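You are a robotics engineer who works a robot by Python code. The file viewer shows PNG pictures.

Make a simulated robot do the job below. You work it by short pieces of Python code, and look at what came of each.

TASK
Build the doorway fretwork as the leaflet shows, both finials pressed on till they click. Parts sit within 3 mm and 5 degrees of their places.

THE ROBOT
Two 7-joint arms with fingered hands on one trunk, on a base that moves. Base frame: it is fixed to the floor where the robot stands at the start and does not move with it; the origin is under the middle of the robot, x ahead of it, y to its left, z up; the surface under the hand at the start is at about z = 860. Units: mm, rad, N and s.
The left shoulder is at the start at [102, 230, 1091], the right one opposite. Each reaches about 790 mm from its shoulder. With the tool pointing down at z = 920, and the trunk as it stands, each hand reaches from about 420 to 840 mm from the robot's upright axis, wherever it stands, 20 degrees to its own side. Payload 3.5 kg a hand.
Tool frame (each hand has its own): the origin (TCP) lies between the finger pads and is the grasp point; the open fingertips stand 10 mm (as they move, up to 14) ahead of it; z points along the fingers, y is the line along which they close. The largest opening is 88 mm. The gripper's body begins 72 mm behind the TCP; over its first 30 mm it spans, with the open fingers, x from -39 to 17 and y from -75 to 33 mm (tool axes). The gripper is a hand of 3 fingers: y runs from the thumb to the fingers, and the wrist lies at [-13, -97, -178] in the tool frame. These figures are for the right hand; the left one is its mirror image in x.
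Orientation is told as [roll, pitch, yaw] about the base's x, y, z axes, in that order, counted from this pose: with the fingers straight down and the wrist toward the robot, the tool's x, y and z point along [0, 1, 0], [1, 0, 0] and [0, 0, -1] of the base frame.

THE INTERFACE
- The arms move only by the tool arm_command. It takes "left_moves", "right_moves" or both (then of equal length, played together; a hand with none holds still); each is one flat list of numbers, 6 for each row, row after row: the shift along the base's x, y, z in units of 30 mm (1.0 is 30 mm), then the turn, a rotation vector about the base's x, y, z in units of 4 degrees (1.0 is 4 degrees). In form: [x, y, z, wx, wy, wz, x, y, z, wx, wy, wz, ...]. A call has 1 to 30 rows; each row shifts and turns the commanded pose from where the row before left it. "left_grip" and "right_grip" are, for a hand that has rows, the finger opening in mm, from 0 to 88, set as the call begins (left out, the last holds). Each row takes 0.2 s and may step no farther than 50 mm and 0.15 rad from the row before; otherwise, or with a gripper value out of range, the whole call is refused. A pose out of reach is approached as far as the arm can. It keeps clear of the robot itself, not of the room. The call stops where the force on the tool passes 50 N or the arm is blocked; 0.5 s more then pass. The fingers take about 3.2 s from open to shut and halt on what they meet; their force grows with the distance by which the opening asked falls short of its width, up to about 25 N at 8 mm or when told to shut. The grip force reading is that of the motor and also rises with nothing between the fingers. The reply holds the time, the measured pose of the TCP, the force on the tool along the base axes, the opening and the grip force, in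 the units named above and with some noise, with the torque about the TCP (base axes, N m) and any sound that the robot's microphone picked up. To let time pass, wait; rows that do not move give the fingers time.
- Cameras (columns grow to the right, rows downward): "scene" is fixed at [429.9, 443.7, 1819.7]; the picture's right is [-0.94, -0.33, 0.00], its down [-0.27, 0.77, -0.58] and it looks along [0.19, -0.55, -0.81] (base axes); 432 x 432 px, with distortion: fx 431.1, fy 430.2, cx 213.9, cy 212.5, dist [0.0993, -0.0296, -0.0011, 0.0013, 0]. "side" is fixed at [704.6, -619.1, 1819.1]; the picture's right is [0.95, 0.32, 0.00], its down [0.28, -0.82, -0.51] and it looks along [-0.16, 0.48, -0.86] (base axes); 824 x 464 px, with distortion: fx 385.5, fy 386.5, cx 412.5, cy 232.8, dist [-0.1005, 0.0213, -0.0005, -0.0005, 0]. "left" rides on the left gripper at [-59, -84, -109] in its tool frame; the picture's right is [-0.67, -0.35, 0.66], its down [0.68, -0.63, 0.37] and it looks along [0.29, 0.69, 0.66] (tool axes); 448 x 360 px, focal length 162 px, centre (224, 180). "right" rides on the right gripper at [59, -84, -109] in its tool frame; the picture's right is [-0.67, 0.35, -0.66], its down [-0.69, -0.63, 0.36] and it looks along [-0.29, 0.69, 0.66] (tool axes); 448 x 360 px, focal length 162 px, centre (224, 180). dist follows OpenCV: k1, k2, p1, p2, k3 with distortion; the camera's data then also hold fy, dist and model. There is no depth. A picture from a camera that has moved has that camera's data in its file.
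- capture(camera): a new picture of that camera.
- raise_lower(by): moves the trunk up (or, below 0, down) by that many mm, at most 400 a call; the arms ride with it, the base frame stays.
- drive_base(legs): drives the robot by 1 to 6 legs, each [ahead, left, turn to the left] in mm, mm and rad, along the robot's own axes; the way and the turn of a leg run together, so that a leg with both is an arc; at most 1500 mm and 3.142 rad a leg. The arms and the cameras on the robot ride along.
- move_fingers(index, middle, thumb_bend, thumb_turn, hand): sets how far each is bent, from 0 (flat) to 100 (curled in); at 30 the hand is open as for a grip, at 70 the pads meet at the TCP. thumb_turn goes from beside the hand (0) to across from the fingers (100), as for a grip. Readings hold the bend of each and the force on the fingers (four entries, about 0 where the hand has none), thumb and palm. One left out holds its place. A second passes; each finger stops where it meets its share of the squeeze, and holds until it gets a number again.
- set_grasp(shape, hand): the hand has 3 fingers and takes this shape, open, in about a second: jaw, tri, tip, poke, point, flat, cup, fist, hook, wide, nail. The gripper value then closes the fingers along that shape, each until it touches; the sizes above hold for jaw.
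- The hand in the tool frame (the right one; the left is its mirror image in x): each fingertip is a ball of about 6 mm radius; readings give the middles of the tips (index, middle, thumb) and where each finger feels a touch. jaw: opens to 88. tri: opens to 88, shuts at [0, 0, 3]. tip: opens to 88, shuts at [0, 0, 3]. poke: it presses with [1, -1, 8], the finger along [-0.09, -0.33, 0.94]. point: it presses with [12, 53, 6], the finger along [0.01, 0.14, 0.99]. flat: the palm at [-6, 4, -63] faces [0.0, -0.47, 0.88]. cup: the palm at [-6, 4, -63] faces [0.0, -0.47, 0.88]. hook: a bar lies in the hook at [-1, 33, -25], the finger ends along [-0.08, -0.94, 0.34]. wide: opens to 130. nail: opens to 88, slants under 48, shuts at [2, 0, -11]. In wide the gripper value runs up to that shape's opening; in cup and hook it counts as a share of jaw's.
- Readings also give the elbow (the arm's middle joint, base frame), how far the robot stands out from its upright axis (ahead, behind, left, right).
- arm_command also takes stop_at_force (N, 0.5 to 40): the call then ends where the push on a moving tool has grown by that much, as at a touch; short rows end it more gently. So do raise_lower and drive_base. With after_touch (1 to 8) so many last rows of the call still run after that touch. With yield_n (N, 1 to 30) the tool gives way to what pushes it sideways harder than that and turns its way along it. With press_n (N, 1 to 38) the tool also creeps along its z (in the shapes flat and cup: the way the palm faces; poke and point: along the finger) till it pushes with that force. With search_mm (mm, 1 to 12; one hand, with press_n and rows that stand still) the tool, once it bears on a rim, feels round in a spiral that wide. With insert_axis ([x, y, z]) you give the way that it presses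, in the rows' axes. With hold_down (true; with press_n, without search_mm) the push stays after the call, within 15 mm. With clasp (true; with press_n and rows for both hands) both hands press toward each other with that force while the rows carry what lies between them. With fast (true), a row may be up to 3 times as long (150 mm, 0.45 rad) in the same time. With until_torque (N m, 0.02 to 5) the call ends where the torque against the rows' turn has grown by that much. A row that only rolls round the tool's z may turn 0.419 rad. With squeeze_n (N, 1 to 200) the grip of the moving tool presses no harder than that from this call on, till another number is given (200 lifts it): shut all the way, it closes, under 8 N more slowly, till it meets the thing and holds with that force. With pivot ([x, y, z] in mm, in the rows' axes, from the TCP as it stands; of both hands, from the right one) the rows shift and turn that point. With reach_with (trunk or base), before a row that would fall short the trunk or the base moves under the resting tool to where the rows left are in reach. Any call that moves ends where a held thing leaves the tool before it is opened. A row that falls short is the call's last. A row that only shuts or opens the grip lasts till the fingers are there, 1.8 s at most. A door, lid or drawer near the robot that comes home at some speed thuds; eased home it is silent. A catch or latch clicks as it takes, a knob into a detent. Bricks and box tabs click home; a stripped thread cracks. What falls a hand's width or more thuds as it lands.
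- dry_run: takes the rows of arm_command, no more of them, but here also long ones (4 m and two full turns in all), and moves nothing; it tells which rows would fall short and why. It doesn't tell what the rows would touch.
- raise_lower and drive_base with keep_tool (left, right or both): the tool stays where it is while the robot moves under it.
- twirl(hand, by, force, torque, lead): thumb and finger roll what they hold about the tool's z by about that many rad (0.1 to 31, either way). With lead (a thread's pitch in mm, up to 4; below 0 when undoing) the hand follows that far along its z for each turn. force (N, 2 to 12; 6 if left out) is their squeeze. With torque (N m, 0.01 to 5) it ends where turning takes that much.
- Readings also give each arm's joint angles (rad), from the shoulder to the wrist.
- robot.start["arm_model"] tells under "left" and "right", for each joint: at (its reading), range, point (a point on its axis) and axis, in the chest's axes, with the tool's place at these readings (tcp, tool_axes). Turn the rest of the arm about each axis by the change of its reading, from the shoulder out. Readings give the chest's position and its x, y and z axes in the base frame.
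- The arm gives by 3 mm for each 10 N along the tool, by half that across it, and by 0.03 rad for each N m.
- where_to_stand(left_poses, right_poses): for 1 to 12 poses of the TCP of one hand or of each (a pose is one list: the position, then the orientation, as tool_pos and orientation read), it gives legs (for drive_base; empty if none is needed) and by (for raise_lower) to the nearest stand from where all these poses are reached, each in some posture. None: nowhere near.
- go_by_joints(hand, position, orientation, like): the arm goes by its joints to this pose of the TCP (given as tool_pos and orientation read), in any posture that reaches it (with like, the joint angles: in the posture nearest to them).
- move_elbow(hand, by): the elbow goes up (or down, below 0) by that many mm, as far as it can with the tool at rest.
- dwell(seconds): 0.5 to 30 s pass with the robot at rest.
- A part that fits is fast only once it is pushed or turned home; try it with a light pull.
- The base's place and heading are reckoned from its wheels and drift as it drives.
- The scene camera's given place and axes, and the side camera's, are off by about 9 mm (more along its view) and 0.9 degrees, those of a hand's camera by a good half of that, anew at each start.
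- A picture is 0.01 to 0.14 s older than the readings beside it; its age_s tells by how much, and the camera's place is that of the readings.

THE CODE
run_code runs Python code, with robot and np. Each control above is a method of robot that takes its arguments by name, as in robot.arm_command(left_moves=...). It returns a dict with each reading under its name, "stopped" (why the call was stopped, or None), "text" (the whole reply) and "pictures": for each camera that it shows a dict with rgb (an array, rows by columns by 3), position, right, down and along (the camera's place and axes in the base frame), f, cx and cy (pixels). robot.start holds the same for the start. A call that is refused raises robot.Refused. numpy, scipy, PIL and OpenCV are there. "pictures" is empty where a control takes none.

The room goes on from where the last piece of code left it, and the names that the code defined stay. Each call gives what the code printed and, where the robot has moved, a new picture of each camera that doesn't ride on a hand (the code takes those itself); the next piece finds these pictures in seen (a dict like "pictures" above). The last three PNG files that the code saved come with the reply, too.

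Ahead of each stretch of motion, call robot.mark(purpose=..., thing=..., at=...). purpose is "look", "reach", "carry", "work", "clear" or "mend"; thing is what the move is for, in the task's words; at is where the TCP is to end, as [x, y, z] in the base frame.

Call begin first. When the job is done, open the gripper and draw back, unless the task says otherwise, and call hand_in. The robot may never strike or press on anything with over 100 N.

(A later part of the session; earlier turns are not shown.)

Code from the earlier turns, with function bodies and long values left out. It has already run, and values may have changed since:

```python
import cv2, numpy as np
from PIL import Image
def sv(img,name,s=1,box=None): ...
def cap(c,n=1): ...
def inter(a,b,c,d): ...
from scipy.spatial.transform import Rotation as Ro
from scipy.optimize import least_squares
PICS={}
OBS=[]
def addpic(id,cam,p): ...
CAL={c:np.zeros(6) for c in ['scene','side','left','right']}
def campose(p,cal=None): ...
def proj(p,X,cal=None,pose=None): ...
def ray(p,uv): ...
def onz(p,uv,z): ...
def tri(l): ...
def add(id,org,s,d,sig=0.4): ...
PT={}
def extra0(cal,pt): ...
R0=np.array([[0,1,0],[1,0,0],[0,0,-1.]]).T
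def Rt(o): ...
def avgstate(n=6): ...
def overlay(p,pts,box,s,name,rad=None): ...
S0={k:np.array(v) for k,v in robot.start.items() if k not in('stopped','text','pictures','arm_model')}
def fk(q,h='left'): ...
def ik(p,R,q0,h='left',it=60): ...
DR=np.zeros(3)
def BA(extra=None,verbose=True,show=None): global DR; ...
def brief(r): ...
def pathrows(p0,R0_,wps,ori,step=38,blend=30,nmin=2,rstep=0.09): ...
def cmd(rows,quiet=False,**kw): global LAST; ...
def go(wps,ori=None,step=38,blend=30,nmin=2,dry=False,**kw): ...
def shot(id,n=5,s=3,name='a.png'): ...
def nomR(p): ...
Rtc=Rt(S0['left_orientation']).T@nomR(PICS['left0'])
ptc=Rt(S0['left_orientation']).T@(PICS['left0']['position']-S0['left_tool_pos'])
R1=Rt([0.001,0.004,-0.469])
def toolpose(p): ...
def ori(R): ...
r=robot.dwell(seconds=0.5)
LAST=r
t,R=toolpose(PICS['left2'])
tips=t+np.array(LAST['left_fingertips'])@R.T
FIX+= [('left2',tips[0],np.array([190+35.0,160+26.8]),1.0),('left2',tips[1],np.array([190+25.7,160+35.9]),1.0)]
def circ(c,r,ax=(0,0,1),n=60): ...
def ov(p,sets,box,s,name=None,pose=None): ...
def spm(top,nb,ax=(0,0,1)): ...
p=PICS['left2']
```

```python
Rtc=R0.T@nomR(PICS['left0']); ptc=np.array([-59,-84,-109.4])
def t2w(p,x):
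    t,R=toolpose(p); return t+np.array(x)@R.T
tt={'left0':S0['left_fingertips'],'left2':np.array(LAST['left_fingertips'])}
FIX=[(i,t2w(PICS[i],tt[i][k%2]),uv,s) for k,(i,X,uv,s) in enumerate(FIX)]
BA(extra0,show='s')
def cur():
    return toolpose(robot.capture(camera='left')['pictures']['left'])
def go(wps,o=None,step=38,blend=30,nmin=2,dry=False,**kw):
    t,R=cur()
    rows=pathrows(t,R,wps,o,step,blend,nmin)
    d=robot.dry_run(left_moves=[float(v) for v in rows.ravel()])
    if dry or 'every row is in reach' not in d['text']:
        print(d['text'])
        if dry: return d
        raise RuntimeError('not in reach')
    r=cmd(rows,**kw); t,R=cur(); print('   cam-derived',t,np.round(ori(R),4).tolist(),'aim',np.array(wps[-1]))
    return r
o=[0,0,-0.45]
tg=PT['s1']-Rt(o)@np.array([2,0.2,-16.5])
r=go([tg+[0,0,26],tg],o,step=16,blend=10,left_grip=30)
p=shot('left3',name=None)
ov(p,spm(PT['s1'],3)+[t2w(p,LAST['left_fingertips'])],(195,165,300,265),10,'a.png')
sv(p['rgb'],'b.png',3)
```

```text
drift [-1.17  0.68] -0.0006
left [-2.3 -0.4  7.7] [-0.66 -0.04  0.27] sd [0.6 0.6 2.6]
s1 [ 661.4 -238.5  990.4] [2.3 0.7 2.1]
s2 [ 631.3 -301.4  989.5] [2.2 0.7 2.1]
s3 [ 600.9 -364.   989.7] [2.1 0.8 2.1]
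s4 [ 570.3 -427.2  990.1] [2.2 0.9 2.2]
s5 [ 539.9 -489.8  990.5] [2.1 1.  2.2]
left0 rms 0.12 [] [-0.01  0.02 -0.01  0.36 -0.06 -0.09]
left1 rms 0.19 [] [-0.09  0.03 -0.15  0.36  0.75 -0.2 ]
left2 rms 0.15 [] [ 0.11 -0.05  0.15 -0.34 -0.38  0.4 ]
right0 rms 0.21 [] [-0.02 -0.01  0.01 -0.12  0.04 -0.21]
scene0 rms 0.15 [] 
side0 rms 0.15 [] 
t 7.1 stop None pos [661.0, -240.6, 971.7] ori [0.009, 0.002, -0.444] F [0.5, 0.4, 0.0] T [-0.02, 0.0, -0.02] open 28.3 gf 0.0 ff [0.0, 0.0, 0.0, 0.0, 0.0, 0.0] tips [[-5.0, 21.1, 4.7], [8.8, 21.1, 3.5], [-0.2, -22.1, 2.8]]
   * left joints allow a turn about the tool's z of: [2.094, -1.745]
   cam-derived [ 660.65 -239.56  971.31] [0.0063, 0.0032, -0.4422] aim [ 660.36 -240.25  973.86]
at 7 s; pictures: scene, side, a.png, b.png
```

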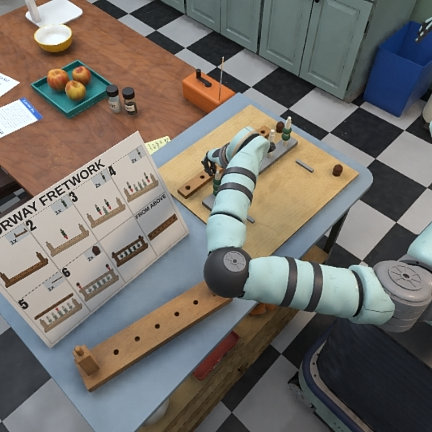

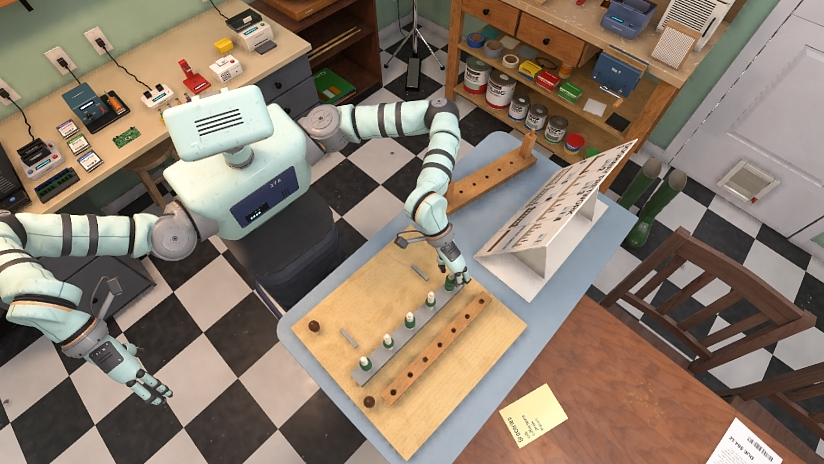

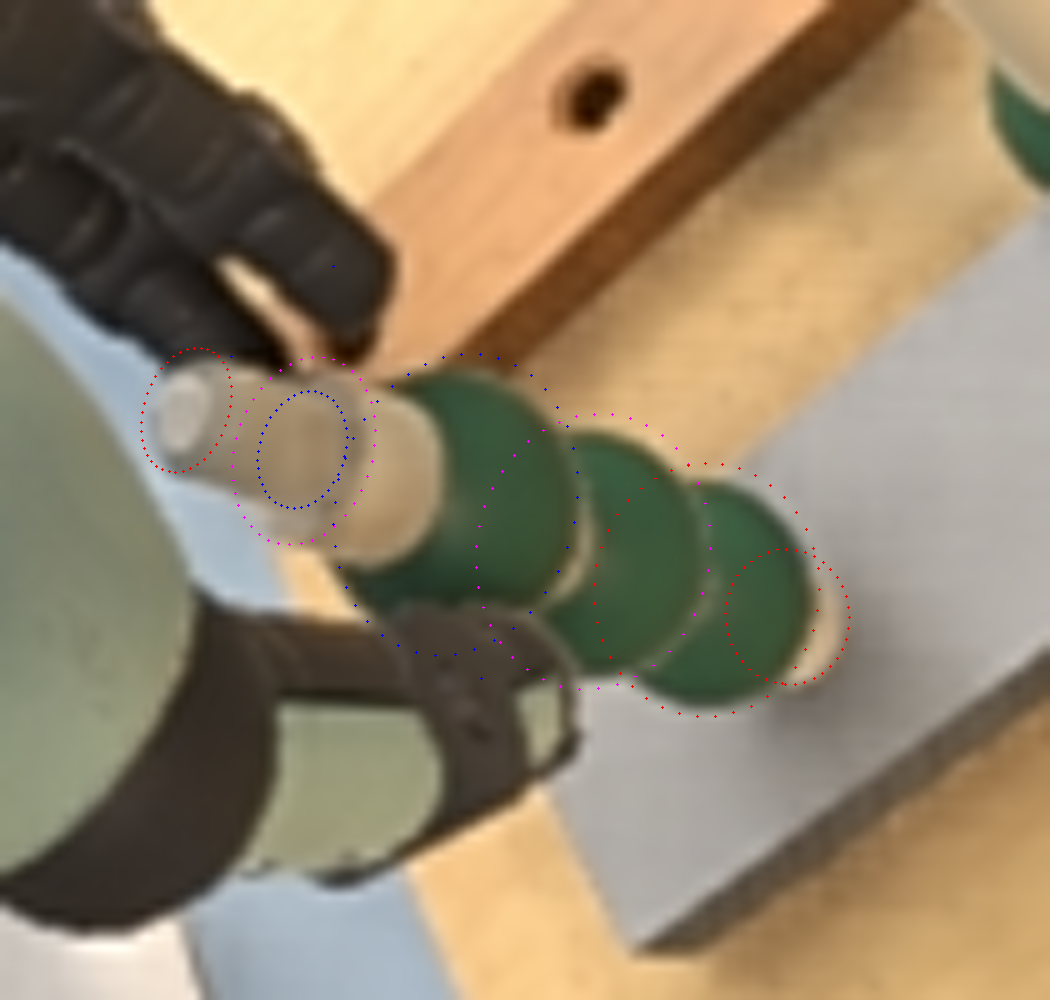

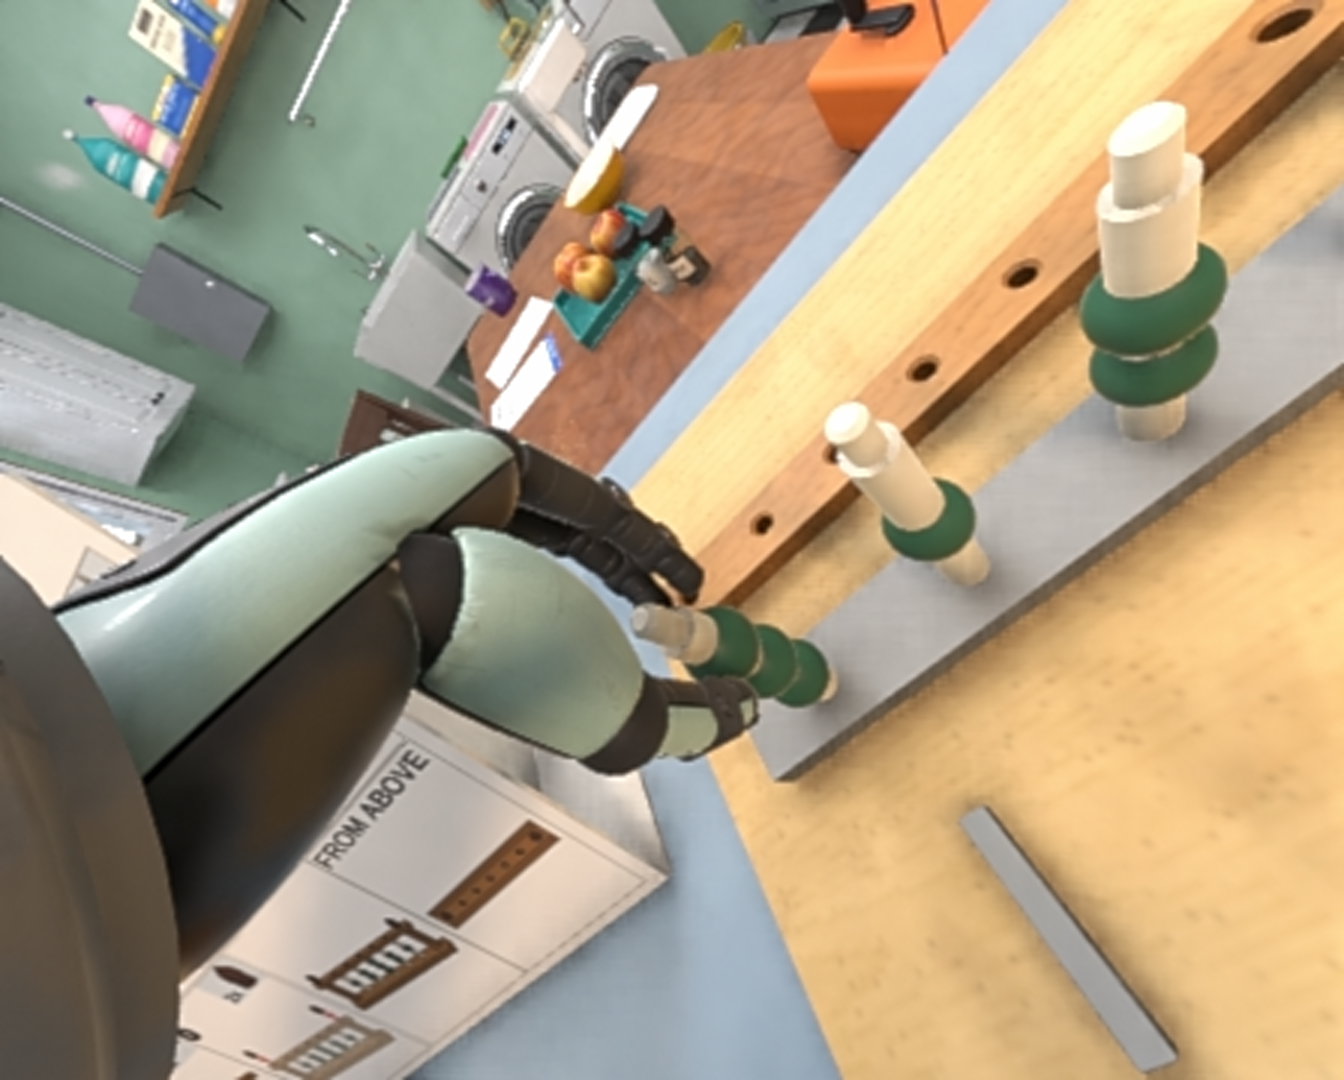

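```python
p=PICS['left3']
def blob(p,X,r=6.0,pose=None,ax=(0,0,1)):
    # centroid of a dark hole near the projection of X
    g=p['rgb'][...,:2].mean(2); uv=proj(p,np.array(X),pose=pose)
    e=proj(p,circ(X,r,ax),pose=pose)-uv; Ci=np.linalg.inv(2*np.cov(e.T,bias=True))
    H,W=g.shape; yy,xx=np.mgrid[0:H,0:W]+0.5
    for it in range(4):
        d=np.stack([xx-uv[0],yy-uv[1]],-1); m=np.sqrt(np.einsum('...i,ij,...j',d,Ci,d))
        if (m<1.5).sum()<4: return None
        bg=np.median(g[(m>1.5)&(m<2.1)]); lo=g[m<1.5].min()
        w=np.clip((bg-g)/(bg-lo+1e-6),0.12,0.55)-0.12; w*=m<1.6
        if w.sum()<=0: return None
        uv=np.array([(w*xx).sum(),(w*yy).sum()])/w.sum()
    return uv
for k in['t1','t3','t4','t6']:
    b=blob(p,PT[k]); print(k,b,proj(p,PT[k])); OBS.append(('left3',k,b,0.3))
add('left3',(195,165),10,dict(s1=(186,413),rNL=(637,948)),0.3)
add('left3',(0,0),3,dict(s2=(846,423),s3=(1147,129),g1=inter((961,820),(1177,1054),(983,806),(1144,1071))),0.4)
BA(extra0,show='s')
t,R=toolpose(p); print(R.T@(PT['s1']-t))
print(robot.dry_run(left_moves=[0,0,0,0,0,0])['text'], t2w(p,LAST['left_fingertips']))
```

```text
t1 [254.18 174.75] [253.98 173.82]
t3 [307.84 123.29] [308.06 122.14]
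t4 [340.77  91.64] [340.78  90.48]
t6 [428.42   7.99] [429.47   5.04]
drift [-1.17  1.5 ] -0.0007
left [-2.5 -0.4  8.7] [-0.71 -0.    0.26] sd [0.6 0.6 2.6]
s1 [ 663.  -238.2  988.8] [2.2 0.6 2. ]
s2 [ 632.7 -301.4  987.6] [2.2 0.7 2. ]
s3 [ 601.9 -364.2  988.2] [2.1 0.8 2. ]
s4 [ 571.4 -427.6  988.4] [2.1 0.9 2.1]
s5 [ 540.9 -490.4  988.7] [2.1 1.  2.1]
left0 rms 0.14 [] [-0.01  0.04 -0.05  0.68  0.04 -0.14]
left1 rms 0.2 [] [-0.14 -0.01 -0.2   0.27  1.13 -0.48]
left2 rms 0.41 [] [ 0.3   0.09 -0.1   0.63 -0.74  0.5 ]
left3 rms 0.42 [] [-0.11 -0.11  0.4  -1.4   0.09  0.24]
right0 rms 0.25 [] [-0.02 -0.02  0.01 -0.11  0.05 -0.21]
scene0 rms 0.14 [] 
side0 rms 0.13 [] 
[  2.35   1.46 -17.46]
every row is in reach
left fingertips at the last pose, as now bent (base frame): [[679.0, -255.0, 968.0], [685.0, -243.0, 969.0], [642.0, -232.0, 969.0]] [[ 677.58 -253.07  966.51]
 [ 683.48 -240.61  967.79]
 [ 640.59 -230.26  968.58]]
at 7 s; pictures: scene, side
```

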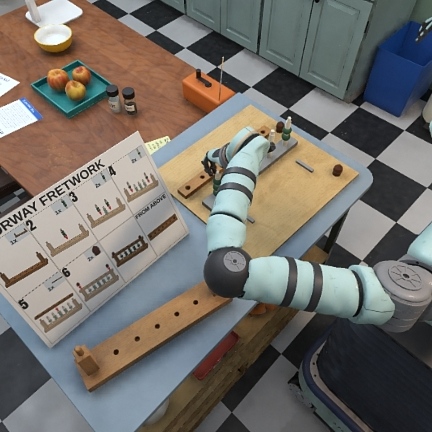

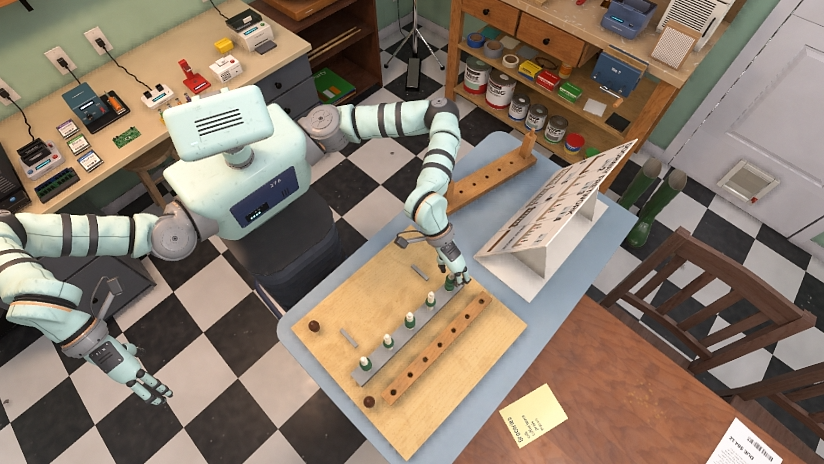

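```python
from scipy.sparse import lil_matrix
FIXT=[(tt[i][k%2],uv,s) for k,(i,X,uv,s) in enumerate(FIX)]
TP=dict(PICS['left0']); TP.update(position=ptc,right=Rtc[:,0],down=Rtc[:,1],along=Rtc[:,2]); TP.pop('pose',None)
def campose0(p,cal=None):
    d=(cal or CAL)[p['cam']]; R=nomR(p)
    return p['position']+R@d[:3], R@Ro.from_rotvec(d[3:]).as_matrix()
def campose(p,cal=None):
    if cal is None and 'pose' in p: return p['pose']
    return campose0(p,cal)
def truetool(p):
    C,R=campose(p); c,r=campose0(TP); Rw=R@r.T; return C-Rw@c,Rw
def BA(extra=None,verbose=True,show=None,last=4):
    global DR
    names=sorted({o[1] for o in OBS if sum(1 for q in OBS if q[1]==o[1])>1})
    for n in names:
        if n not in PT: PT[n]=tri([(PICS[o[0]],o[2]) for o in OBS if o[1]==n])
    cams=list(CAL); obs=[o for o in OBS if o[1] in names]
    ids=[i for i in PICS if any(o[0]==i for o in obs)]; hids=[i for i in ids if PICS[i]['cam'] in('left','right')]
    x0=np.r_[np.concatenate([CAL[c] for c in cams]),np.concatenate([PT[n] for n in names]),np.concatenate([PICS[h].get('nz',np.zeros(6)) for h in hids]),DR]
    G={i:[o for o in obs if o[0]==i] for i in ids}
    UV={i:np.array([o[2] for o in G[i]]) for i in ids}; SG={i:np.array([o[3] for o in G[i]])[:,None] for i in ids}
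    def unp(x):
        k=24+3*len(names)
        return {c:x[6*i:6*i+6] for i,c in enumerate(cams)},{n:x[24+3*i:27+3*i] for i,n in enumerate(names)},{h:x[k+6*i:k+6*i+6] for i,h in enumerate(hids)}
    def res(x,split=False):
        cal,pt,nz=unp(x); r=[]; D={}; dr=x[-3:]
        for i in ids:
            C,R=campose0(PICS[i],cal)
            if i in nz: C=C+nz[i][:3]; R=Ro.from_rotvec(nz[i][3:]).as_matrix()@R
            if i in('left0','right0') or i not in nz:
                Q=Ro.from_rotvec([0,0,dr[2]]).as_matrix(); C=Q@C+[dr[0],dr[1],0]; R=Q@R
            e=proj(PICS[i],np.array([pt[o[1]] for o in G[i]]),pose=(C,R))-UV[i]
            D[i]=e; z=(e/SG[i]).ravel(); r.append(z/(1+(z/2)**2)**0.25)
            if split: PICS[i]['pose']=(C,R)
        if split: return D
        for c in cams:
            s=np.r_[5,5,8,[0.009]*3] if c in('scene','side') else np.r_[2.5,2.5,4,[0.006]*3]
            r.append(cal[c]/s)
        for h in hids: r.append(nz[h]/np.r_[[0.9]*3,[0.0025]*3])
        for X,uv,s in FIXT: r.append((proj(TP,X,cal)-uv)/s)
        r.append(dr/[2,2,0.005])
        if extra: r.append(extra(cal,pt))
        return np.concatenate(r)
    s=least_squares(res,x0,x_scale='jac',max_nfev=12)
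    cal,pt,nz=unp(s.x); CAL.update(cal); PT.update(pt); DR=s.x[-3:]
    for h in hids: PICS[h]['nz']=nz[h]
    sd=np.sqrt(np.diag(np.linalg.inv(s.jac.T@s.jac))); sc,sp,_=unp(sd)
    D=res(s.x,True)
    if verbose:
        print('drift',DR[:2],round(DR[2],4))
        for c in ['left']: print(c,np.round(cal[c][:3],1),np.round(np.degrees(cal[c][3:]),2),'sd',np.round(sc[c][:3],1))
        for n in names:
            if show is None or n[0] in show: print(n,np.round(pt[n],1),np.round(sp[n],1))
        for i in ids[-last:]:
            print(i,'rms',np.round(np.sqrt((D[i]**2).mean()),2),[(o[1],np.round(e,1).tolist()) for o,e in zip(G[i],D[i]) if np.abs(e).max()>2.5*o[3]], (nz[i]*[1,1,1,1e3,1e3,1e3]) if i in nz else '')
BA(extra0,last=9)
t,R=truetool(PICS['left3']); print(t,ori(R).tolist(),R.T@(PT['s1']-t))
print(np.linalg.norm(PT['t0']-PT['t6']),np.linalg.norm(PT['h1']-PT['h5']),np.linalg.norm(PT['pL']-PT['pR']))
```

```text
drift [-1.04  1.12] -0.0005
left [-2.2 -0.1  7.6] [-0.56 -0.08  0.29] sd [0.6 0.7 2.3]
bFR [589.5 -15.6 884.9] [2.4 1.5 2.8]
bNR [532.7  26.8 884.4] [2.3 1.5 2.8]
g1 [ 574.1 -212.4  875.6] [2.1 1.  2.4]
g2 [ 464.4 -437.7  874.9] [2.  1.3 2.7]
h1 [728.5 229.9 887.2] [3.  2.2 2.5]
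h2 [698.6 189.7 887.2] [2.8 2.  2.5]
h3 [668.6 149.8 887.2] [2.7 1.9 2.5]
h4 [638.6 109.6 887.3] [2.6 1.7 2.5]
h5 [608.6  69.3 887.2] [2.4 1.6 2.5]
mFL [ 879.1 -261.1  869.1] [4.  1.7 2.6]
mFR [ 692.4 -648.7  867.7] [2.8 3.  3. ]
mNL [501.3 -77.4 869.2] [2.2 1.3 2.6]
mNR [ 313.9 -464.2  869.2] [2.  1.7 2.6]
pL [ 761.7  274.  1003.5] [3.1 2.4 2.2]
pR [ 575.6   25.2 1003.5] [2.3 1.5 2.2]
rFL [ 697.5 -211.5  881.5] [2.4 1.1 2.5]
rNL [ 661.5 -194.8  884.2] [2.3 1.  2.4]
rNR [ 505.2 -518.   883. ] [2.1 1.5 2.7]
s1 [ 662.2 -238.3  989.7] [2.2 0.8 2. ]
s2 [ 631.9 -301.5  988.4] [2.1 0.8 2. ]
s3 [ 601.1 -364.2  989. ] [2. 1. 2.]
s4 [ 570.6 -427.5  989. ] [2.1 1.1 2.1]
s5 [ 539.9 -490.3  989.3] [2.1 1.3 2.2]
t0 [ 750.9 -242.5  885. ] [2.5 1.  2.2]
t1 [ 726.6 -292.2  885. ] [2.4 0.9 2.2]
t2 [ 704.8 -337.2  885. ] [2.3 1.  2.2]
t3 [ 682.6 -382.1  885. ] [2.3 1.  2.2]
t4 [ 660.8 -427.2  885. ] [2.3 1.1 2.2]
t5 [ 638.9 -472.1  885. ] [2.2 1.3 2.2]
t6 [ 614.9 -521.8  884.9] [2.2 1.4 2.2]
scene0 rms 0.14 [] 
side0 rms 0.14 [] 
left0 rms 0.13 [] [ 0.05  0.27 -0.21  1.53 -0.04 -0.26]
right0 rms 0.24 [] [-0.24 -0.15  0.08 -0.58  0.19 -1.21]
left1 rms 0.19 [] [-0.14  0.07 -0.62  1.22  1.5  -0.9 ]
left2 rms 0.39 [] [ 0.37 -0.12 -0.    0.98 -0.59  0.75]
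left3 rms 0.42 [] [-0.01 -0.18  0.68 -1.9   0.39  1.06]
[ 660.58 -239.84  971.92] [0.004403352562169366, 0.0027164847292284744, -0.44118924954861494] [  2.13   0.77 -17.75]
310.6477567976477 200.37418312986915 310.6674807772926
at 7 s; pictures: none, as the robot has not moved
```

```python
r=cmd([[0,0,0,0,0,0]]*3,left_grip=0,squeeze_n=12)
print(r['text'])
p=shot('left4',name=None); p['pose']=PICS['left3']['pose']
ov(p,spm(PT['s1'],3)+[t2w(p,LAST['left_fingertips'])],(195,165,300,265),10,'a.png')
```

```text
t 9.2 stop None pos [661.9, -240.9, 971.3] ori [0.009, 0.002, -0.444] F [-0.3, -1.6, 2.4] T [0.0, -0.05, 0.04] open 0.7 gf 0.1 ff [0.0, 0.2, 0.1, 0.0, 0.0, 0.0] tips [[-4.6, 3.9, 4.2], [9.9, 4.2, 1.7], [-1.6, -2.4, 0.1]]
   * left_mean force: [0.28, -0.46, 0.47]
   * right_mean force: [-0.06, 0.14, -0.09]
   * left joints allow a turn about the tool's z of: [2.094, -1.745]
time_s: 9.2
left_tool_pos: [661.9, -240.9, 971.3]
left_orientation: [0.009, 0.002, -0.444]
left_contact_force: [-0.3, -1.6, 2.4]
left_mean force: [0.28, -0.46, 0.47]
left_wrist_torque: [0.0, -0.05, 0.04]
left_opening: 0.7
left_grasp_force: 0.1
left_shape: jaw
left_bend: [70.0, 71.0, 73.0, 100.0]
left_finger forces: [0.0, 0.2, 0.1, 0.0, 0.0, 0.0]
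left_fingertips: [[-4.6, 3.9, 4.2], [9.9, 4.2, 1.7], [-1.6, -2.4, 0.1]]
left_joint angles: [1.74, 1.223, -1.239, 1.85, 1.653, -1.546, 1.569]
left_elbow: [525.6, 94.1, 1137.5]
right_tool_pos: [237.2, -668.1, 1150.9]
right_orientation: [0.002, 0.001, -0.47]
right_contact_force: [-0.4, -0.8, 0.3]
right_mean force: [-0.06, 0.14, -0.09]
right_wrist_torque: [-0.01, 0.01, 0.0]
right_opening: 87.6
right_grasp_force: 0.0
right_shape: jaw
right_bend: [30.0, 30.0, 30.0, 97.0]
right_finger forces: [0.0, 0.0, 0.0, 0.0, 0.1, 0.0]
right_fingertips: [[5.2, 49.1, 1.8], [-9.9, 49.6, 2.7], [0.1, -50.0, 1.1]]
right_joint angles: [0.948, 2.428, -0.335, 1.979, 2.585, -1.29, 0.703]
right_elbow: [-131.7, -569.3, 1269.1]
left joints allow a turn about the tool's z of: [2.094, -1.745]
trunk travel left (down, up): [-153.0, 301.0]
robot x, y, heading: [44.6, -146.1, -0.469]
stands out: [637.0, 265.0, 500.0, 529.0]
chest position: [82.1, -166.6, 1071.0]
chest axes: [[0.866, -0.4388, -0.2398], [0.4521, 0.8919, 0.0008], [0.2136, -0.1091, 0.9708]]
at 9 s; pictures: scene, side, a.png
```

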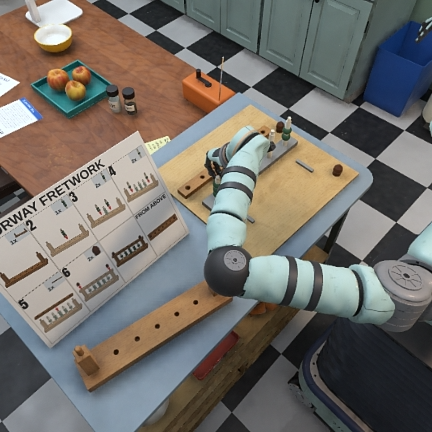

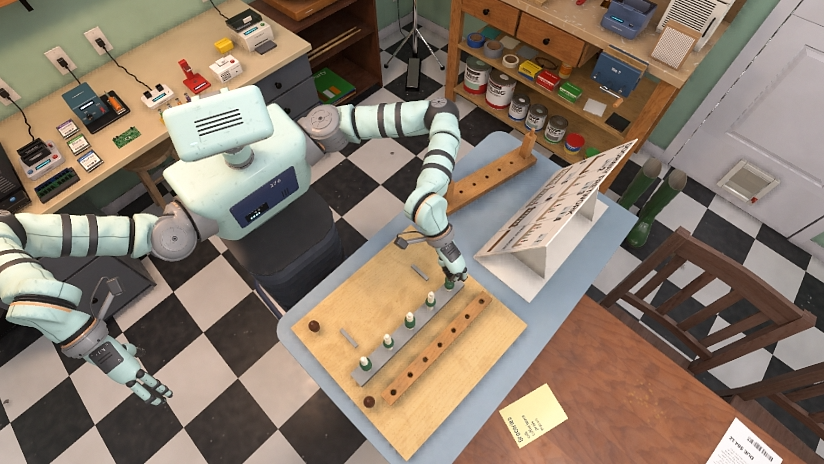

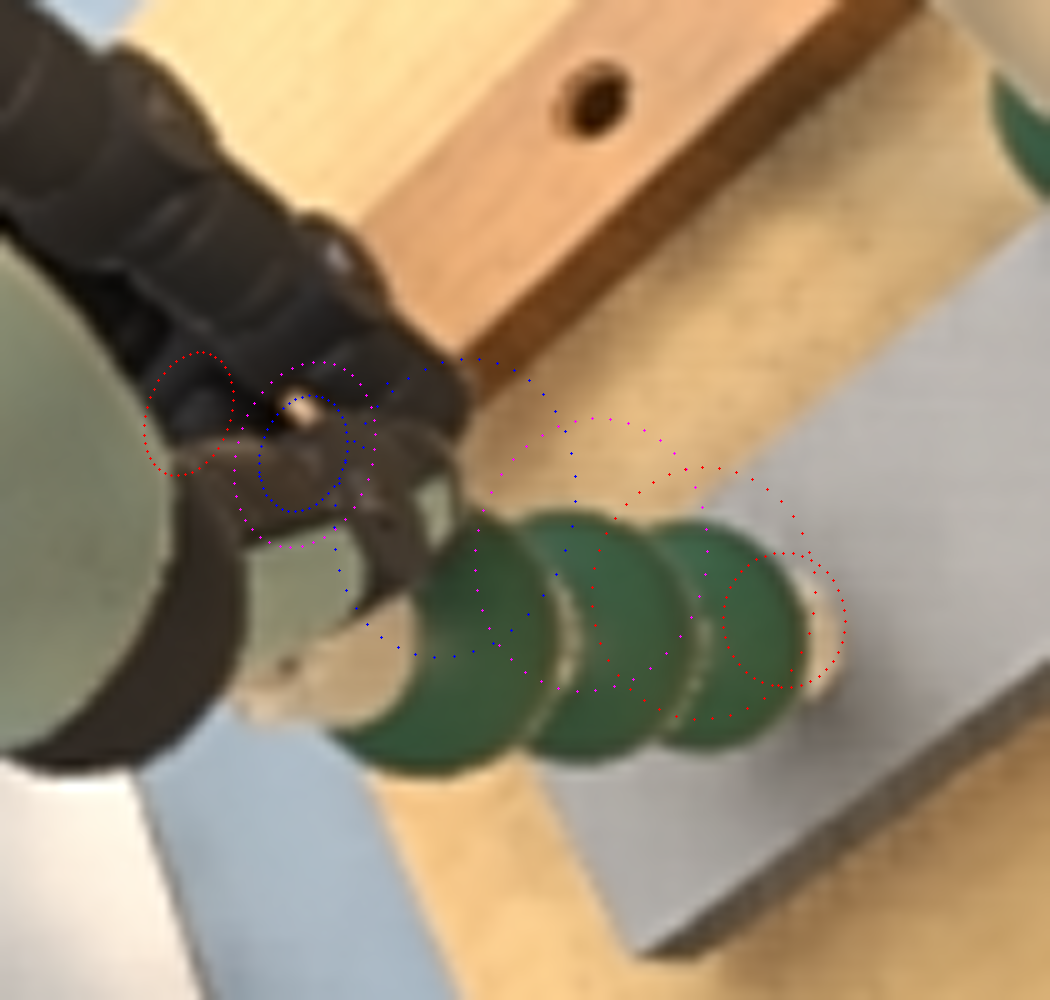

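```python
def fshot(c,n=6):
    p=cap(c,n); p['cam']=c
    if c in('scene','side'): p['pose']=PICS[c+'0']['pose']
    return p
ps=fshot('side'); pc=fshot('scene'); pr=fshot('right')
def around(p,X,w,h):
    c=proj(p,np.array(X)).astype(int); H,W=p['rgb'].shape[:2]
    x0=int(np.clip(c[0]-w,0,W-2*w)); y0=int(np.clip(c[1]-h,0,H-2*h)); return (x0,y0,x0+2*w,y0+2*h)
X=PT['s1']-[0,0,50]
a=ov(ps,[PT['s1']],around(ps,X,25,25),12); b=ov(pc,[PT['s1']],around(pc,X,25,25),12)
a0=ov(PICS['side0'],[PT['s1']],around(ps,X,25,25),12); b0=ov(PICS['scene0'],[PT['s1']],around(pc,X,25,25),12)
Image.fromarray(np.vstack([np.hstack([a,b]),np.hstack([a0,b0])])).save('a.png')
sv(pr['rgb'],'b.png',3); print(proj(pr,X))
p=shot('left4',name='c.png')
```

```text
[-75.24 -81.76]
at 9 s; pictures: a.png, b.png, c.png
```

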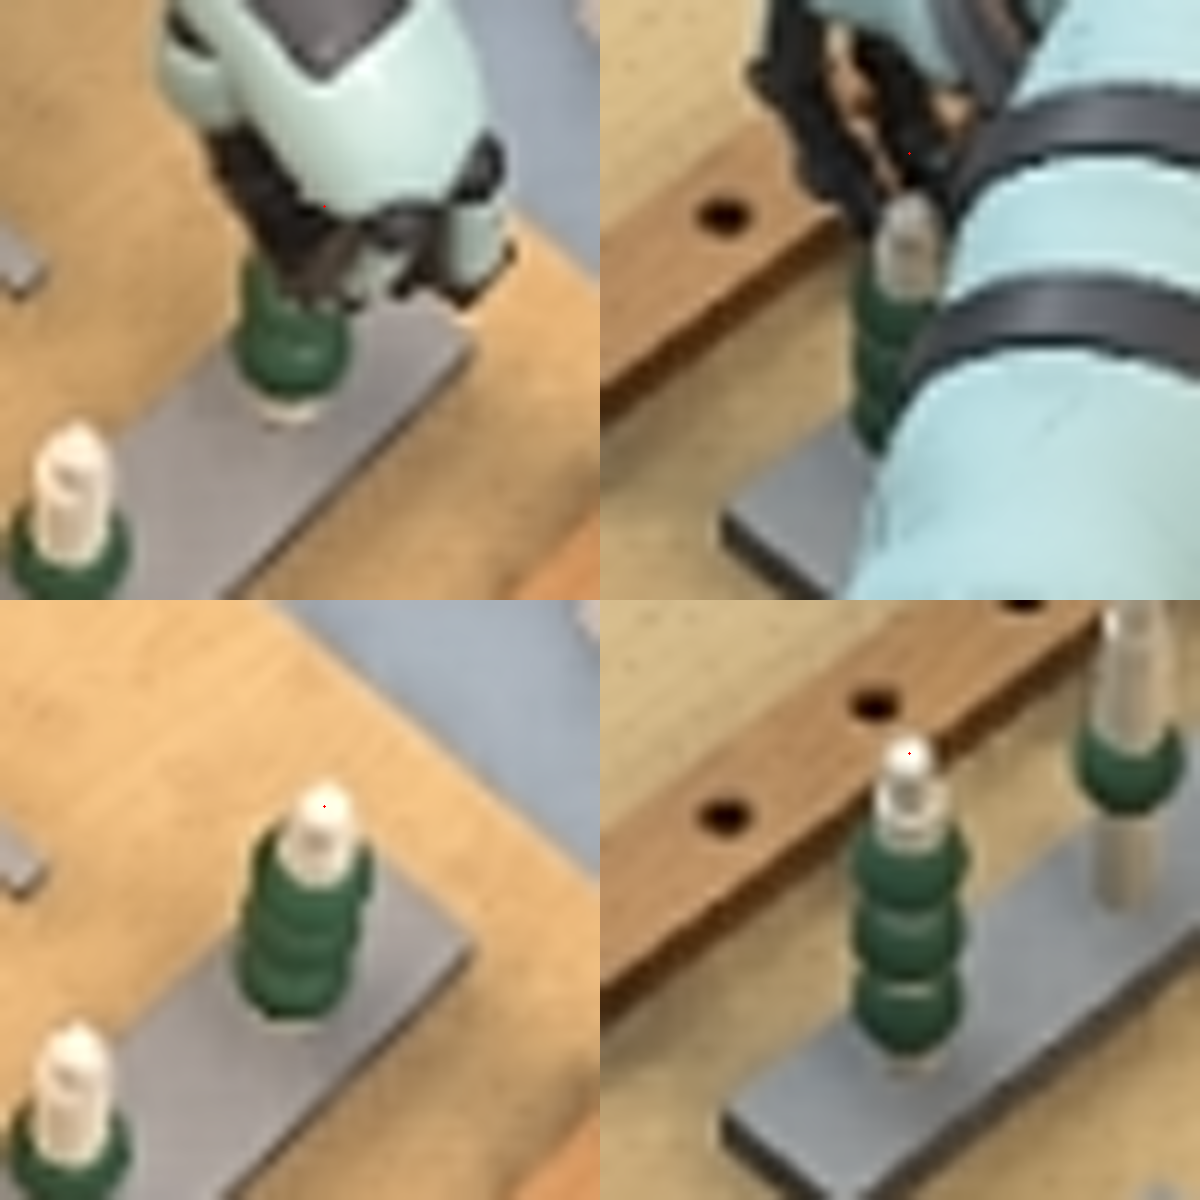

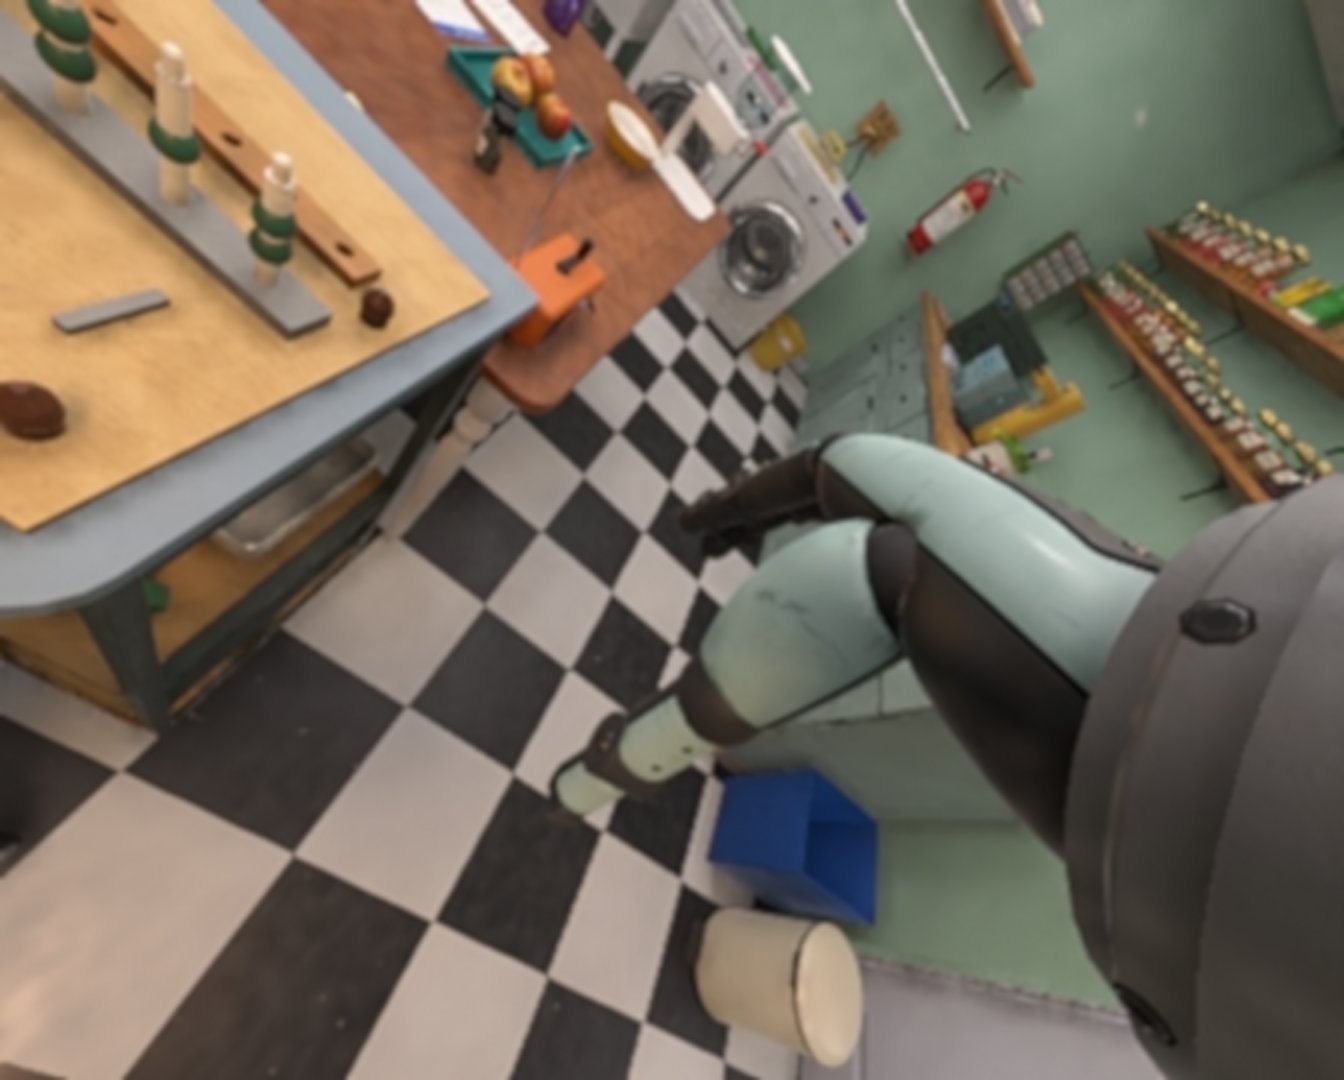

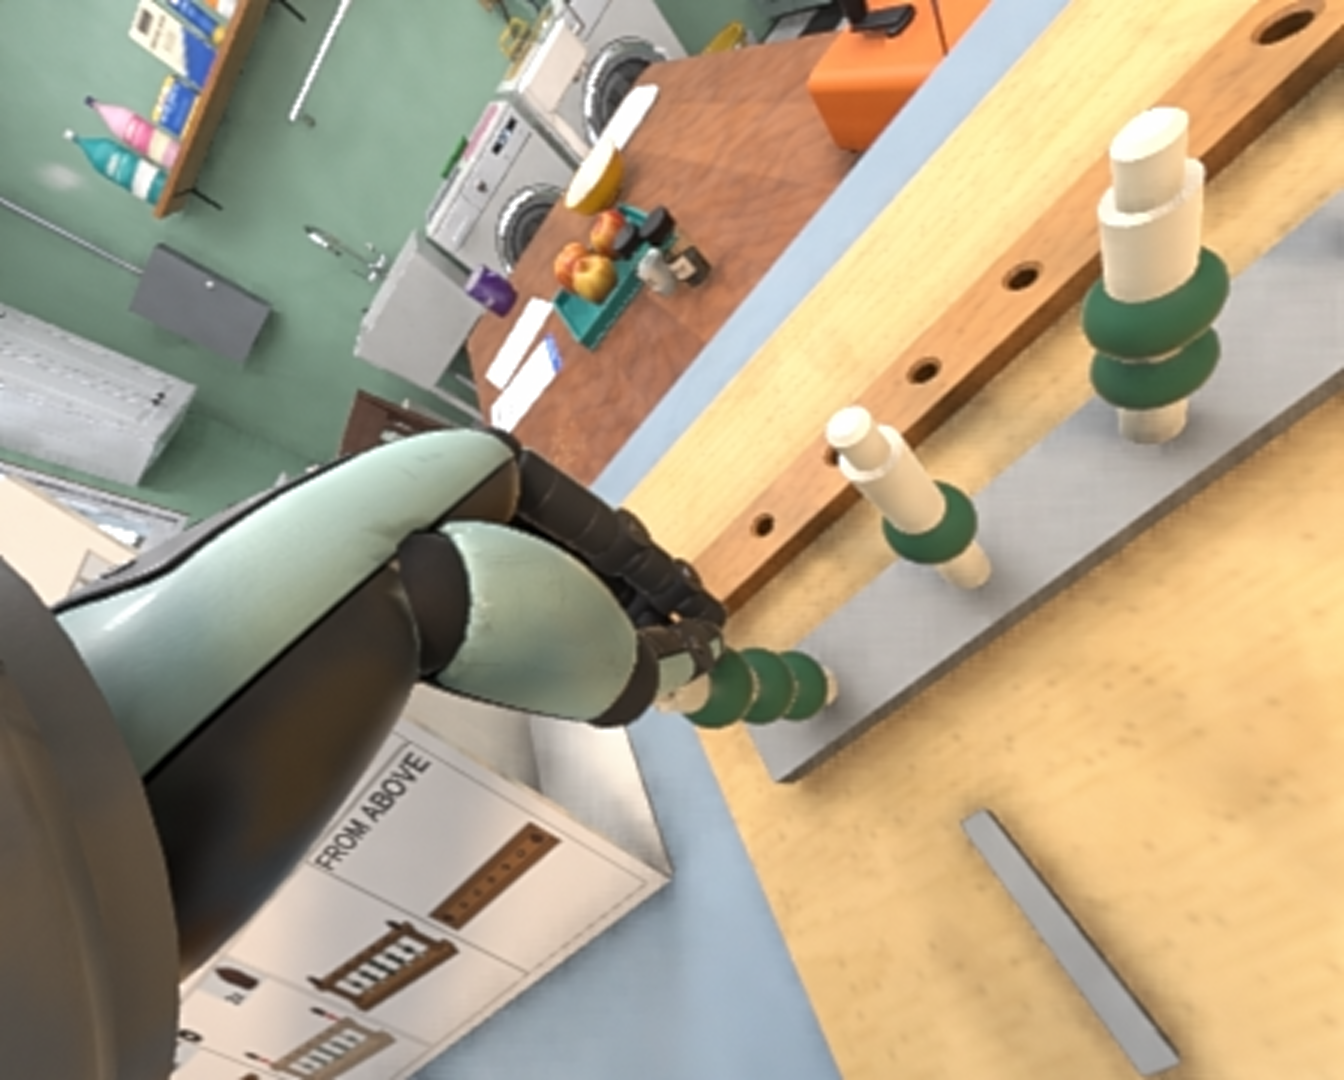

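```python
from scipy.ndimage import map_coordinates, gaussian_filter1d
p=PICS['left4']
for k in['t1','t3','t4','t6']:
    b=blob(p,PT[k]); OBS.append(('left4',k,b,0.3))
add('left4',(195,165),10,dict(rNL=(638,953)),0.3)
add('left4',(0,0),3,dict(s2=(847,427),s3=(1149,134),g1=inter((962,823),(1179,1057),(984,809),(1146,1074))),0.4)
BA(extra0,verbose=False)
BEAD={1:[0],2:[-0.5,0.5],3:[-1,0,1]}
SH=dict(a=12.5,c=9.0,sp=24.0)
def ell_sil(C,c,ax,a,cc,n=48):
    M=np.eye(3)/a+np.outer(ax,ax)*(1/cc-1/a); Mi=np.linalg.inv(M)
    e=M@(C-c); d2=e@e
    return c+(circ(e/d2,np.sqrt(1-1/d2),e,n))@Mi.T
def ell_in(C,X,c,ax,a,cc):
    M=np.eye(3)/a+np.outer(ax,ax)*(1/cc-1/a); e=M@(C-c); d=(X-C)@M.T; d/=np.linalg.norm(d,axis=1)[:,None]
    return np.linalg.norm(np.cross(d,e),axis=1)
def samp(im,uv): return map_coordinates(im,[uv[...,1]-0.5,uv[...,0]-0.5],order=3,mode='nearest')
def axof(x): v=np.array([x[3],x[4],1.]); return v/np.linalg.norm(v)
def bead_pts(p,x,nb,sh):
    C,R=campose(p); ax=axof(x); out=[];nr=[];ok=[]
    cs=[x[:3]+ax*sh['sp']*k for k in BEAD[nb]]
    for i,c in enumerate(cs):
        X=ell_sil(C,c,ax,sh['a'],sh['c']); uv=proj(p,X); tg=np.roll(uv,-1,0)-np.roll(uv,1,0); n=np.c_[tg[:,1],-tg[:,0]]; n/=np.linalg.norm(n,axis=1)[:,None]
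        n*=np.sign(((uv-uv.mean(0))*n).sum(1))[:,None]
        v=np.ones(len(X),bool)
        for j,c2 in enumerate(cs):
            if j!=i: v&=ell_in(C,X,c2,ax,sh['a'],sh['c'])>1.12
        d=X-C; w=np.cross(d,ax); w/=np.linalg.norm(w,axis=1)[:,None]
        v&=~((np.abs(w@(c-C))<8.8)&((X-c)@ax>0))
        out.append(uv);nr.append(n);ok.append(v)
    return np.vstack(out),np.vstack(nr),np.concatenate(ok)
def edges(p,uv,n,rng,test):
    s=np.arange(-rng-2,rng+2.01,0.1); Q=uv[:,None]+n[:,None]*s[None,:,None]
    I=np.stack([samp(p['rgb'][...,k],Q) for k in range(3)],-1)
    g=np.gradient(I[...,0],axis=1); g[:,np.abs(s)>rng]=-1e3
    k=g.argmax(1); ii=np.arange(len(k))
    ok=test(I[ii,k-16],I[ii,k+16])&(np.abs(s[k])<rng-0.15)
    H,W=p['rgb'].shape[:2]; E=Q[ii,k]; ok&=(E[:,0]>2)&(E[:,1]>2)&(E[:,0]<W-2)&(E[:,1]<H-2)
    return E,ok
gtest=lambda a,b:(a[:,1]-a[:,0]>14)&(a[:,0]<105)&(b[:,0]-a[:,0]>45)&(b[:,1]-b[:,0]<32)
def fitsp(ps,x0,nb,prior=None,shape=False,rngs=(4,3,2,1.5,1.2),mask=None):
    x=np.r_[x0,[SH['a'],SH['c'],SH['sp']]] if shape else np.array(x0,float)
    S=lambda x: dict(a=x[5],c=x[6],sp=x[7]) if shape else SH
    for rng in rngs:
        D=[]
        for p in ps:
            uv,n,v=bead_pts(p,x,nb,S(x)); E,ok=edges(p,uv,n,rng,gtest); ok&=v
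            if mask: ok&=mask(p,E)
            D.append((E,n,ok))
        def res(x):
            r=[(((bead_pts(p,x,nb,S(x))[0]-E)*n).sum(1))[ok]/0.3 for p,(E,n,ok) in zip(ps,D)]
            r=np.concatenate(r); r=r/(1+r*r)**0.25*0.5
            return np.r_[r,prior(x)] if prior else r
        s=least_squares(res,x,x_scale='jac'); x=s.x
    print('fit',x[:3],'tilt deg',np.degrees(np.arctan(x[3:5])),x[5:],'n',[int(d[2].sum()) for d in D],'rms',round(np.sqrt(np.mean(s.fun**2))*0.6,2),'sd',np.sqrt(np.diag(np.linalg.inv(s.jac.T@s.jac)))[:5]*[1,1,1,57,57])
    return x
def spov(p,x,nb):
    ax=axof(x); c=x[:3]; C,R=campose(p)
    return [ell_sil(C,c+ax*SH['sp']*k,ax,SH['a'],SH['c']) for k in BEAD[nb]]+[circ(c+ax*h,r,ax,40) for h,r in[(58,3.5),(45,7.5),(-45,7.5),(-58,3.5)]]
xs=fitsp([PICS[i] for i in('left0','left2','left3','scene0','side0','right0')],np.r_[PT['s1']-[0,0,59],0,0],3,shape=True)
xs3=fitsp([PICS[i] for i in('left1','left2','left3','scene0','side0','right0')],np.r_[PT['s3']-[0,0,59],0,0],2,shape=True)
SH.update(a=xs[5],c=xs[6],sp=xs[7])
x1=fitsp([PICS['left4'],ps,pc],np.r_[xs[:3]+[-2,7,1],-0.04,0.15],3)
t,R=truetool(PICS['left4'])
for h in(58,45,38,24,0,-45,-52): print(h,x1[:3]+axof(x1)*h,R.T@(x1[:3]+axof(x1)*h-t))
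ov(PICS['left4'],spov(PICS['left4'],x1,3),(195,180,300,265),10,'a.png')
ov(PICS['left3'],spov(PICS['left3'],xs,3),(195,180,300,265),10,'b.png')
ov(pc,spov(pc,x1,3),around(pc,X,25,25),14,'c.png')
```

```text
fit [ 662.48 -238.35  930.7 ] tilt deg [ 0.17 -0.14] [12.45 12.32 23.98] n [59, 44, 33, 58, 38, 0] rms 0.15 sd [0.16 0.1  0.48 0.44 0.26]
fit [ 601.19 -364.45  931.55] tilt deg [ 0.21 -0.23] [12.6  13.34 23.6 ] n [26, 39, 31, 41, 24, 0] rms 0.18 sd [0.11 0.32 0.44 0.51 1.46]
fit [ 659.53 -231.05  931.91] tilt deg [-2.96  8.15] [] n [39, 28, 19] rms 0.1 sd [0.31 0.16 0.57 0.73 0.43]
58 [ 656.56 -222.84  989.25] [ 14.21 -11.58 -16.17]
45 [ 657.22 -224.68  976.4 ] [ 12.75 -10.16  -3.33]
38 [ 657.58 -225.67  969.48] [11.96 -9.4   3.58]
24 [ 658.3  -227.65  955.64] [10.39 -7.88 17.41]
0 [ 659.53 -231.05  931.91] [ 7.69 -5.27 41.11]
-45 [ 661.83 -237.41  887.42] [ 2.62 -0.38 85.56]
-52 [ 662.19 -238.4   880.5 ] [ 1.84  0.38 92.47]
at 9 s; pictures: a.png, b.png, c.png
```

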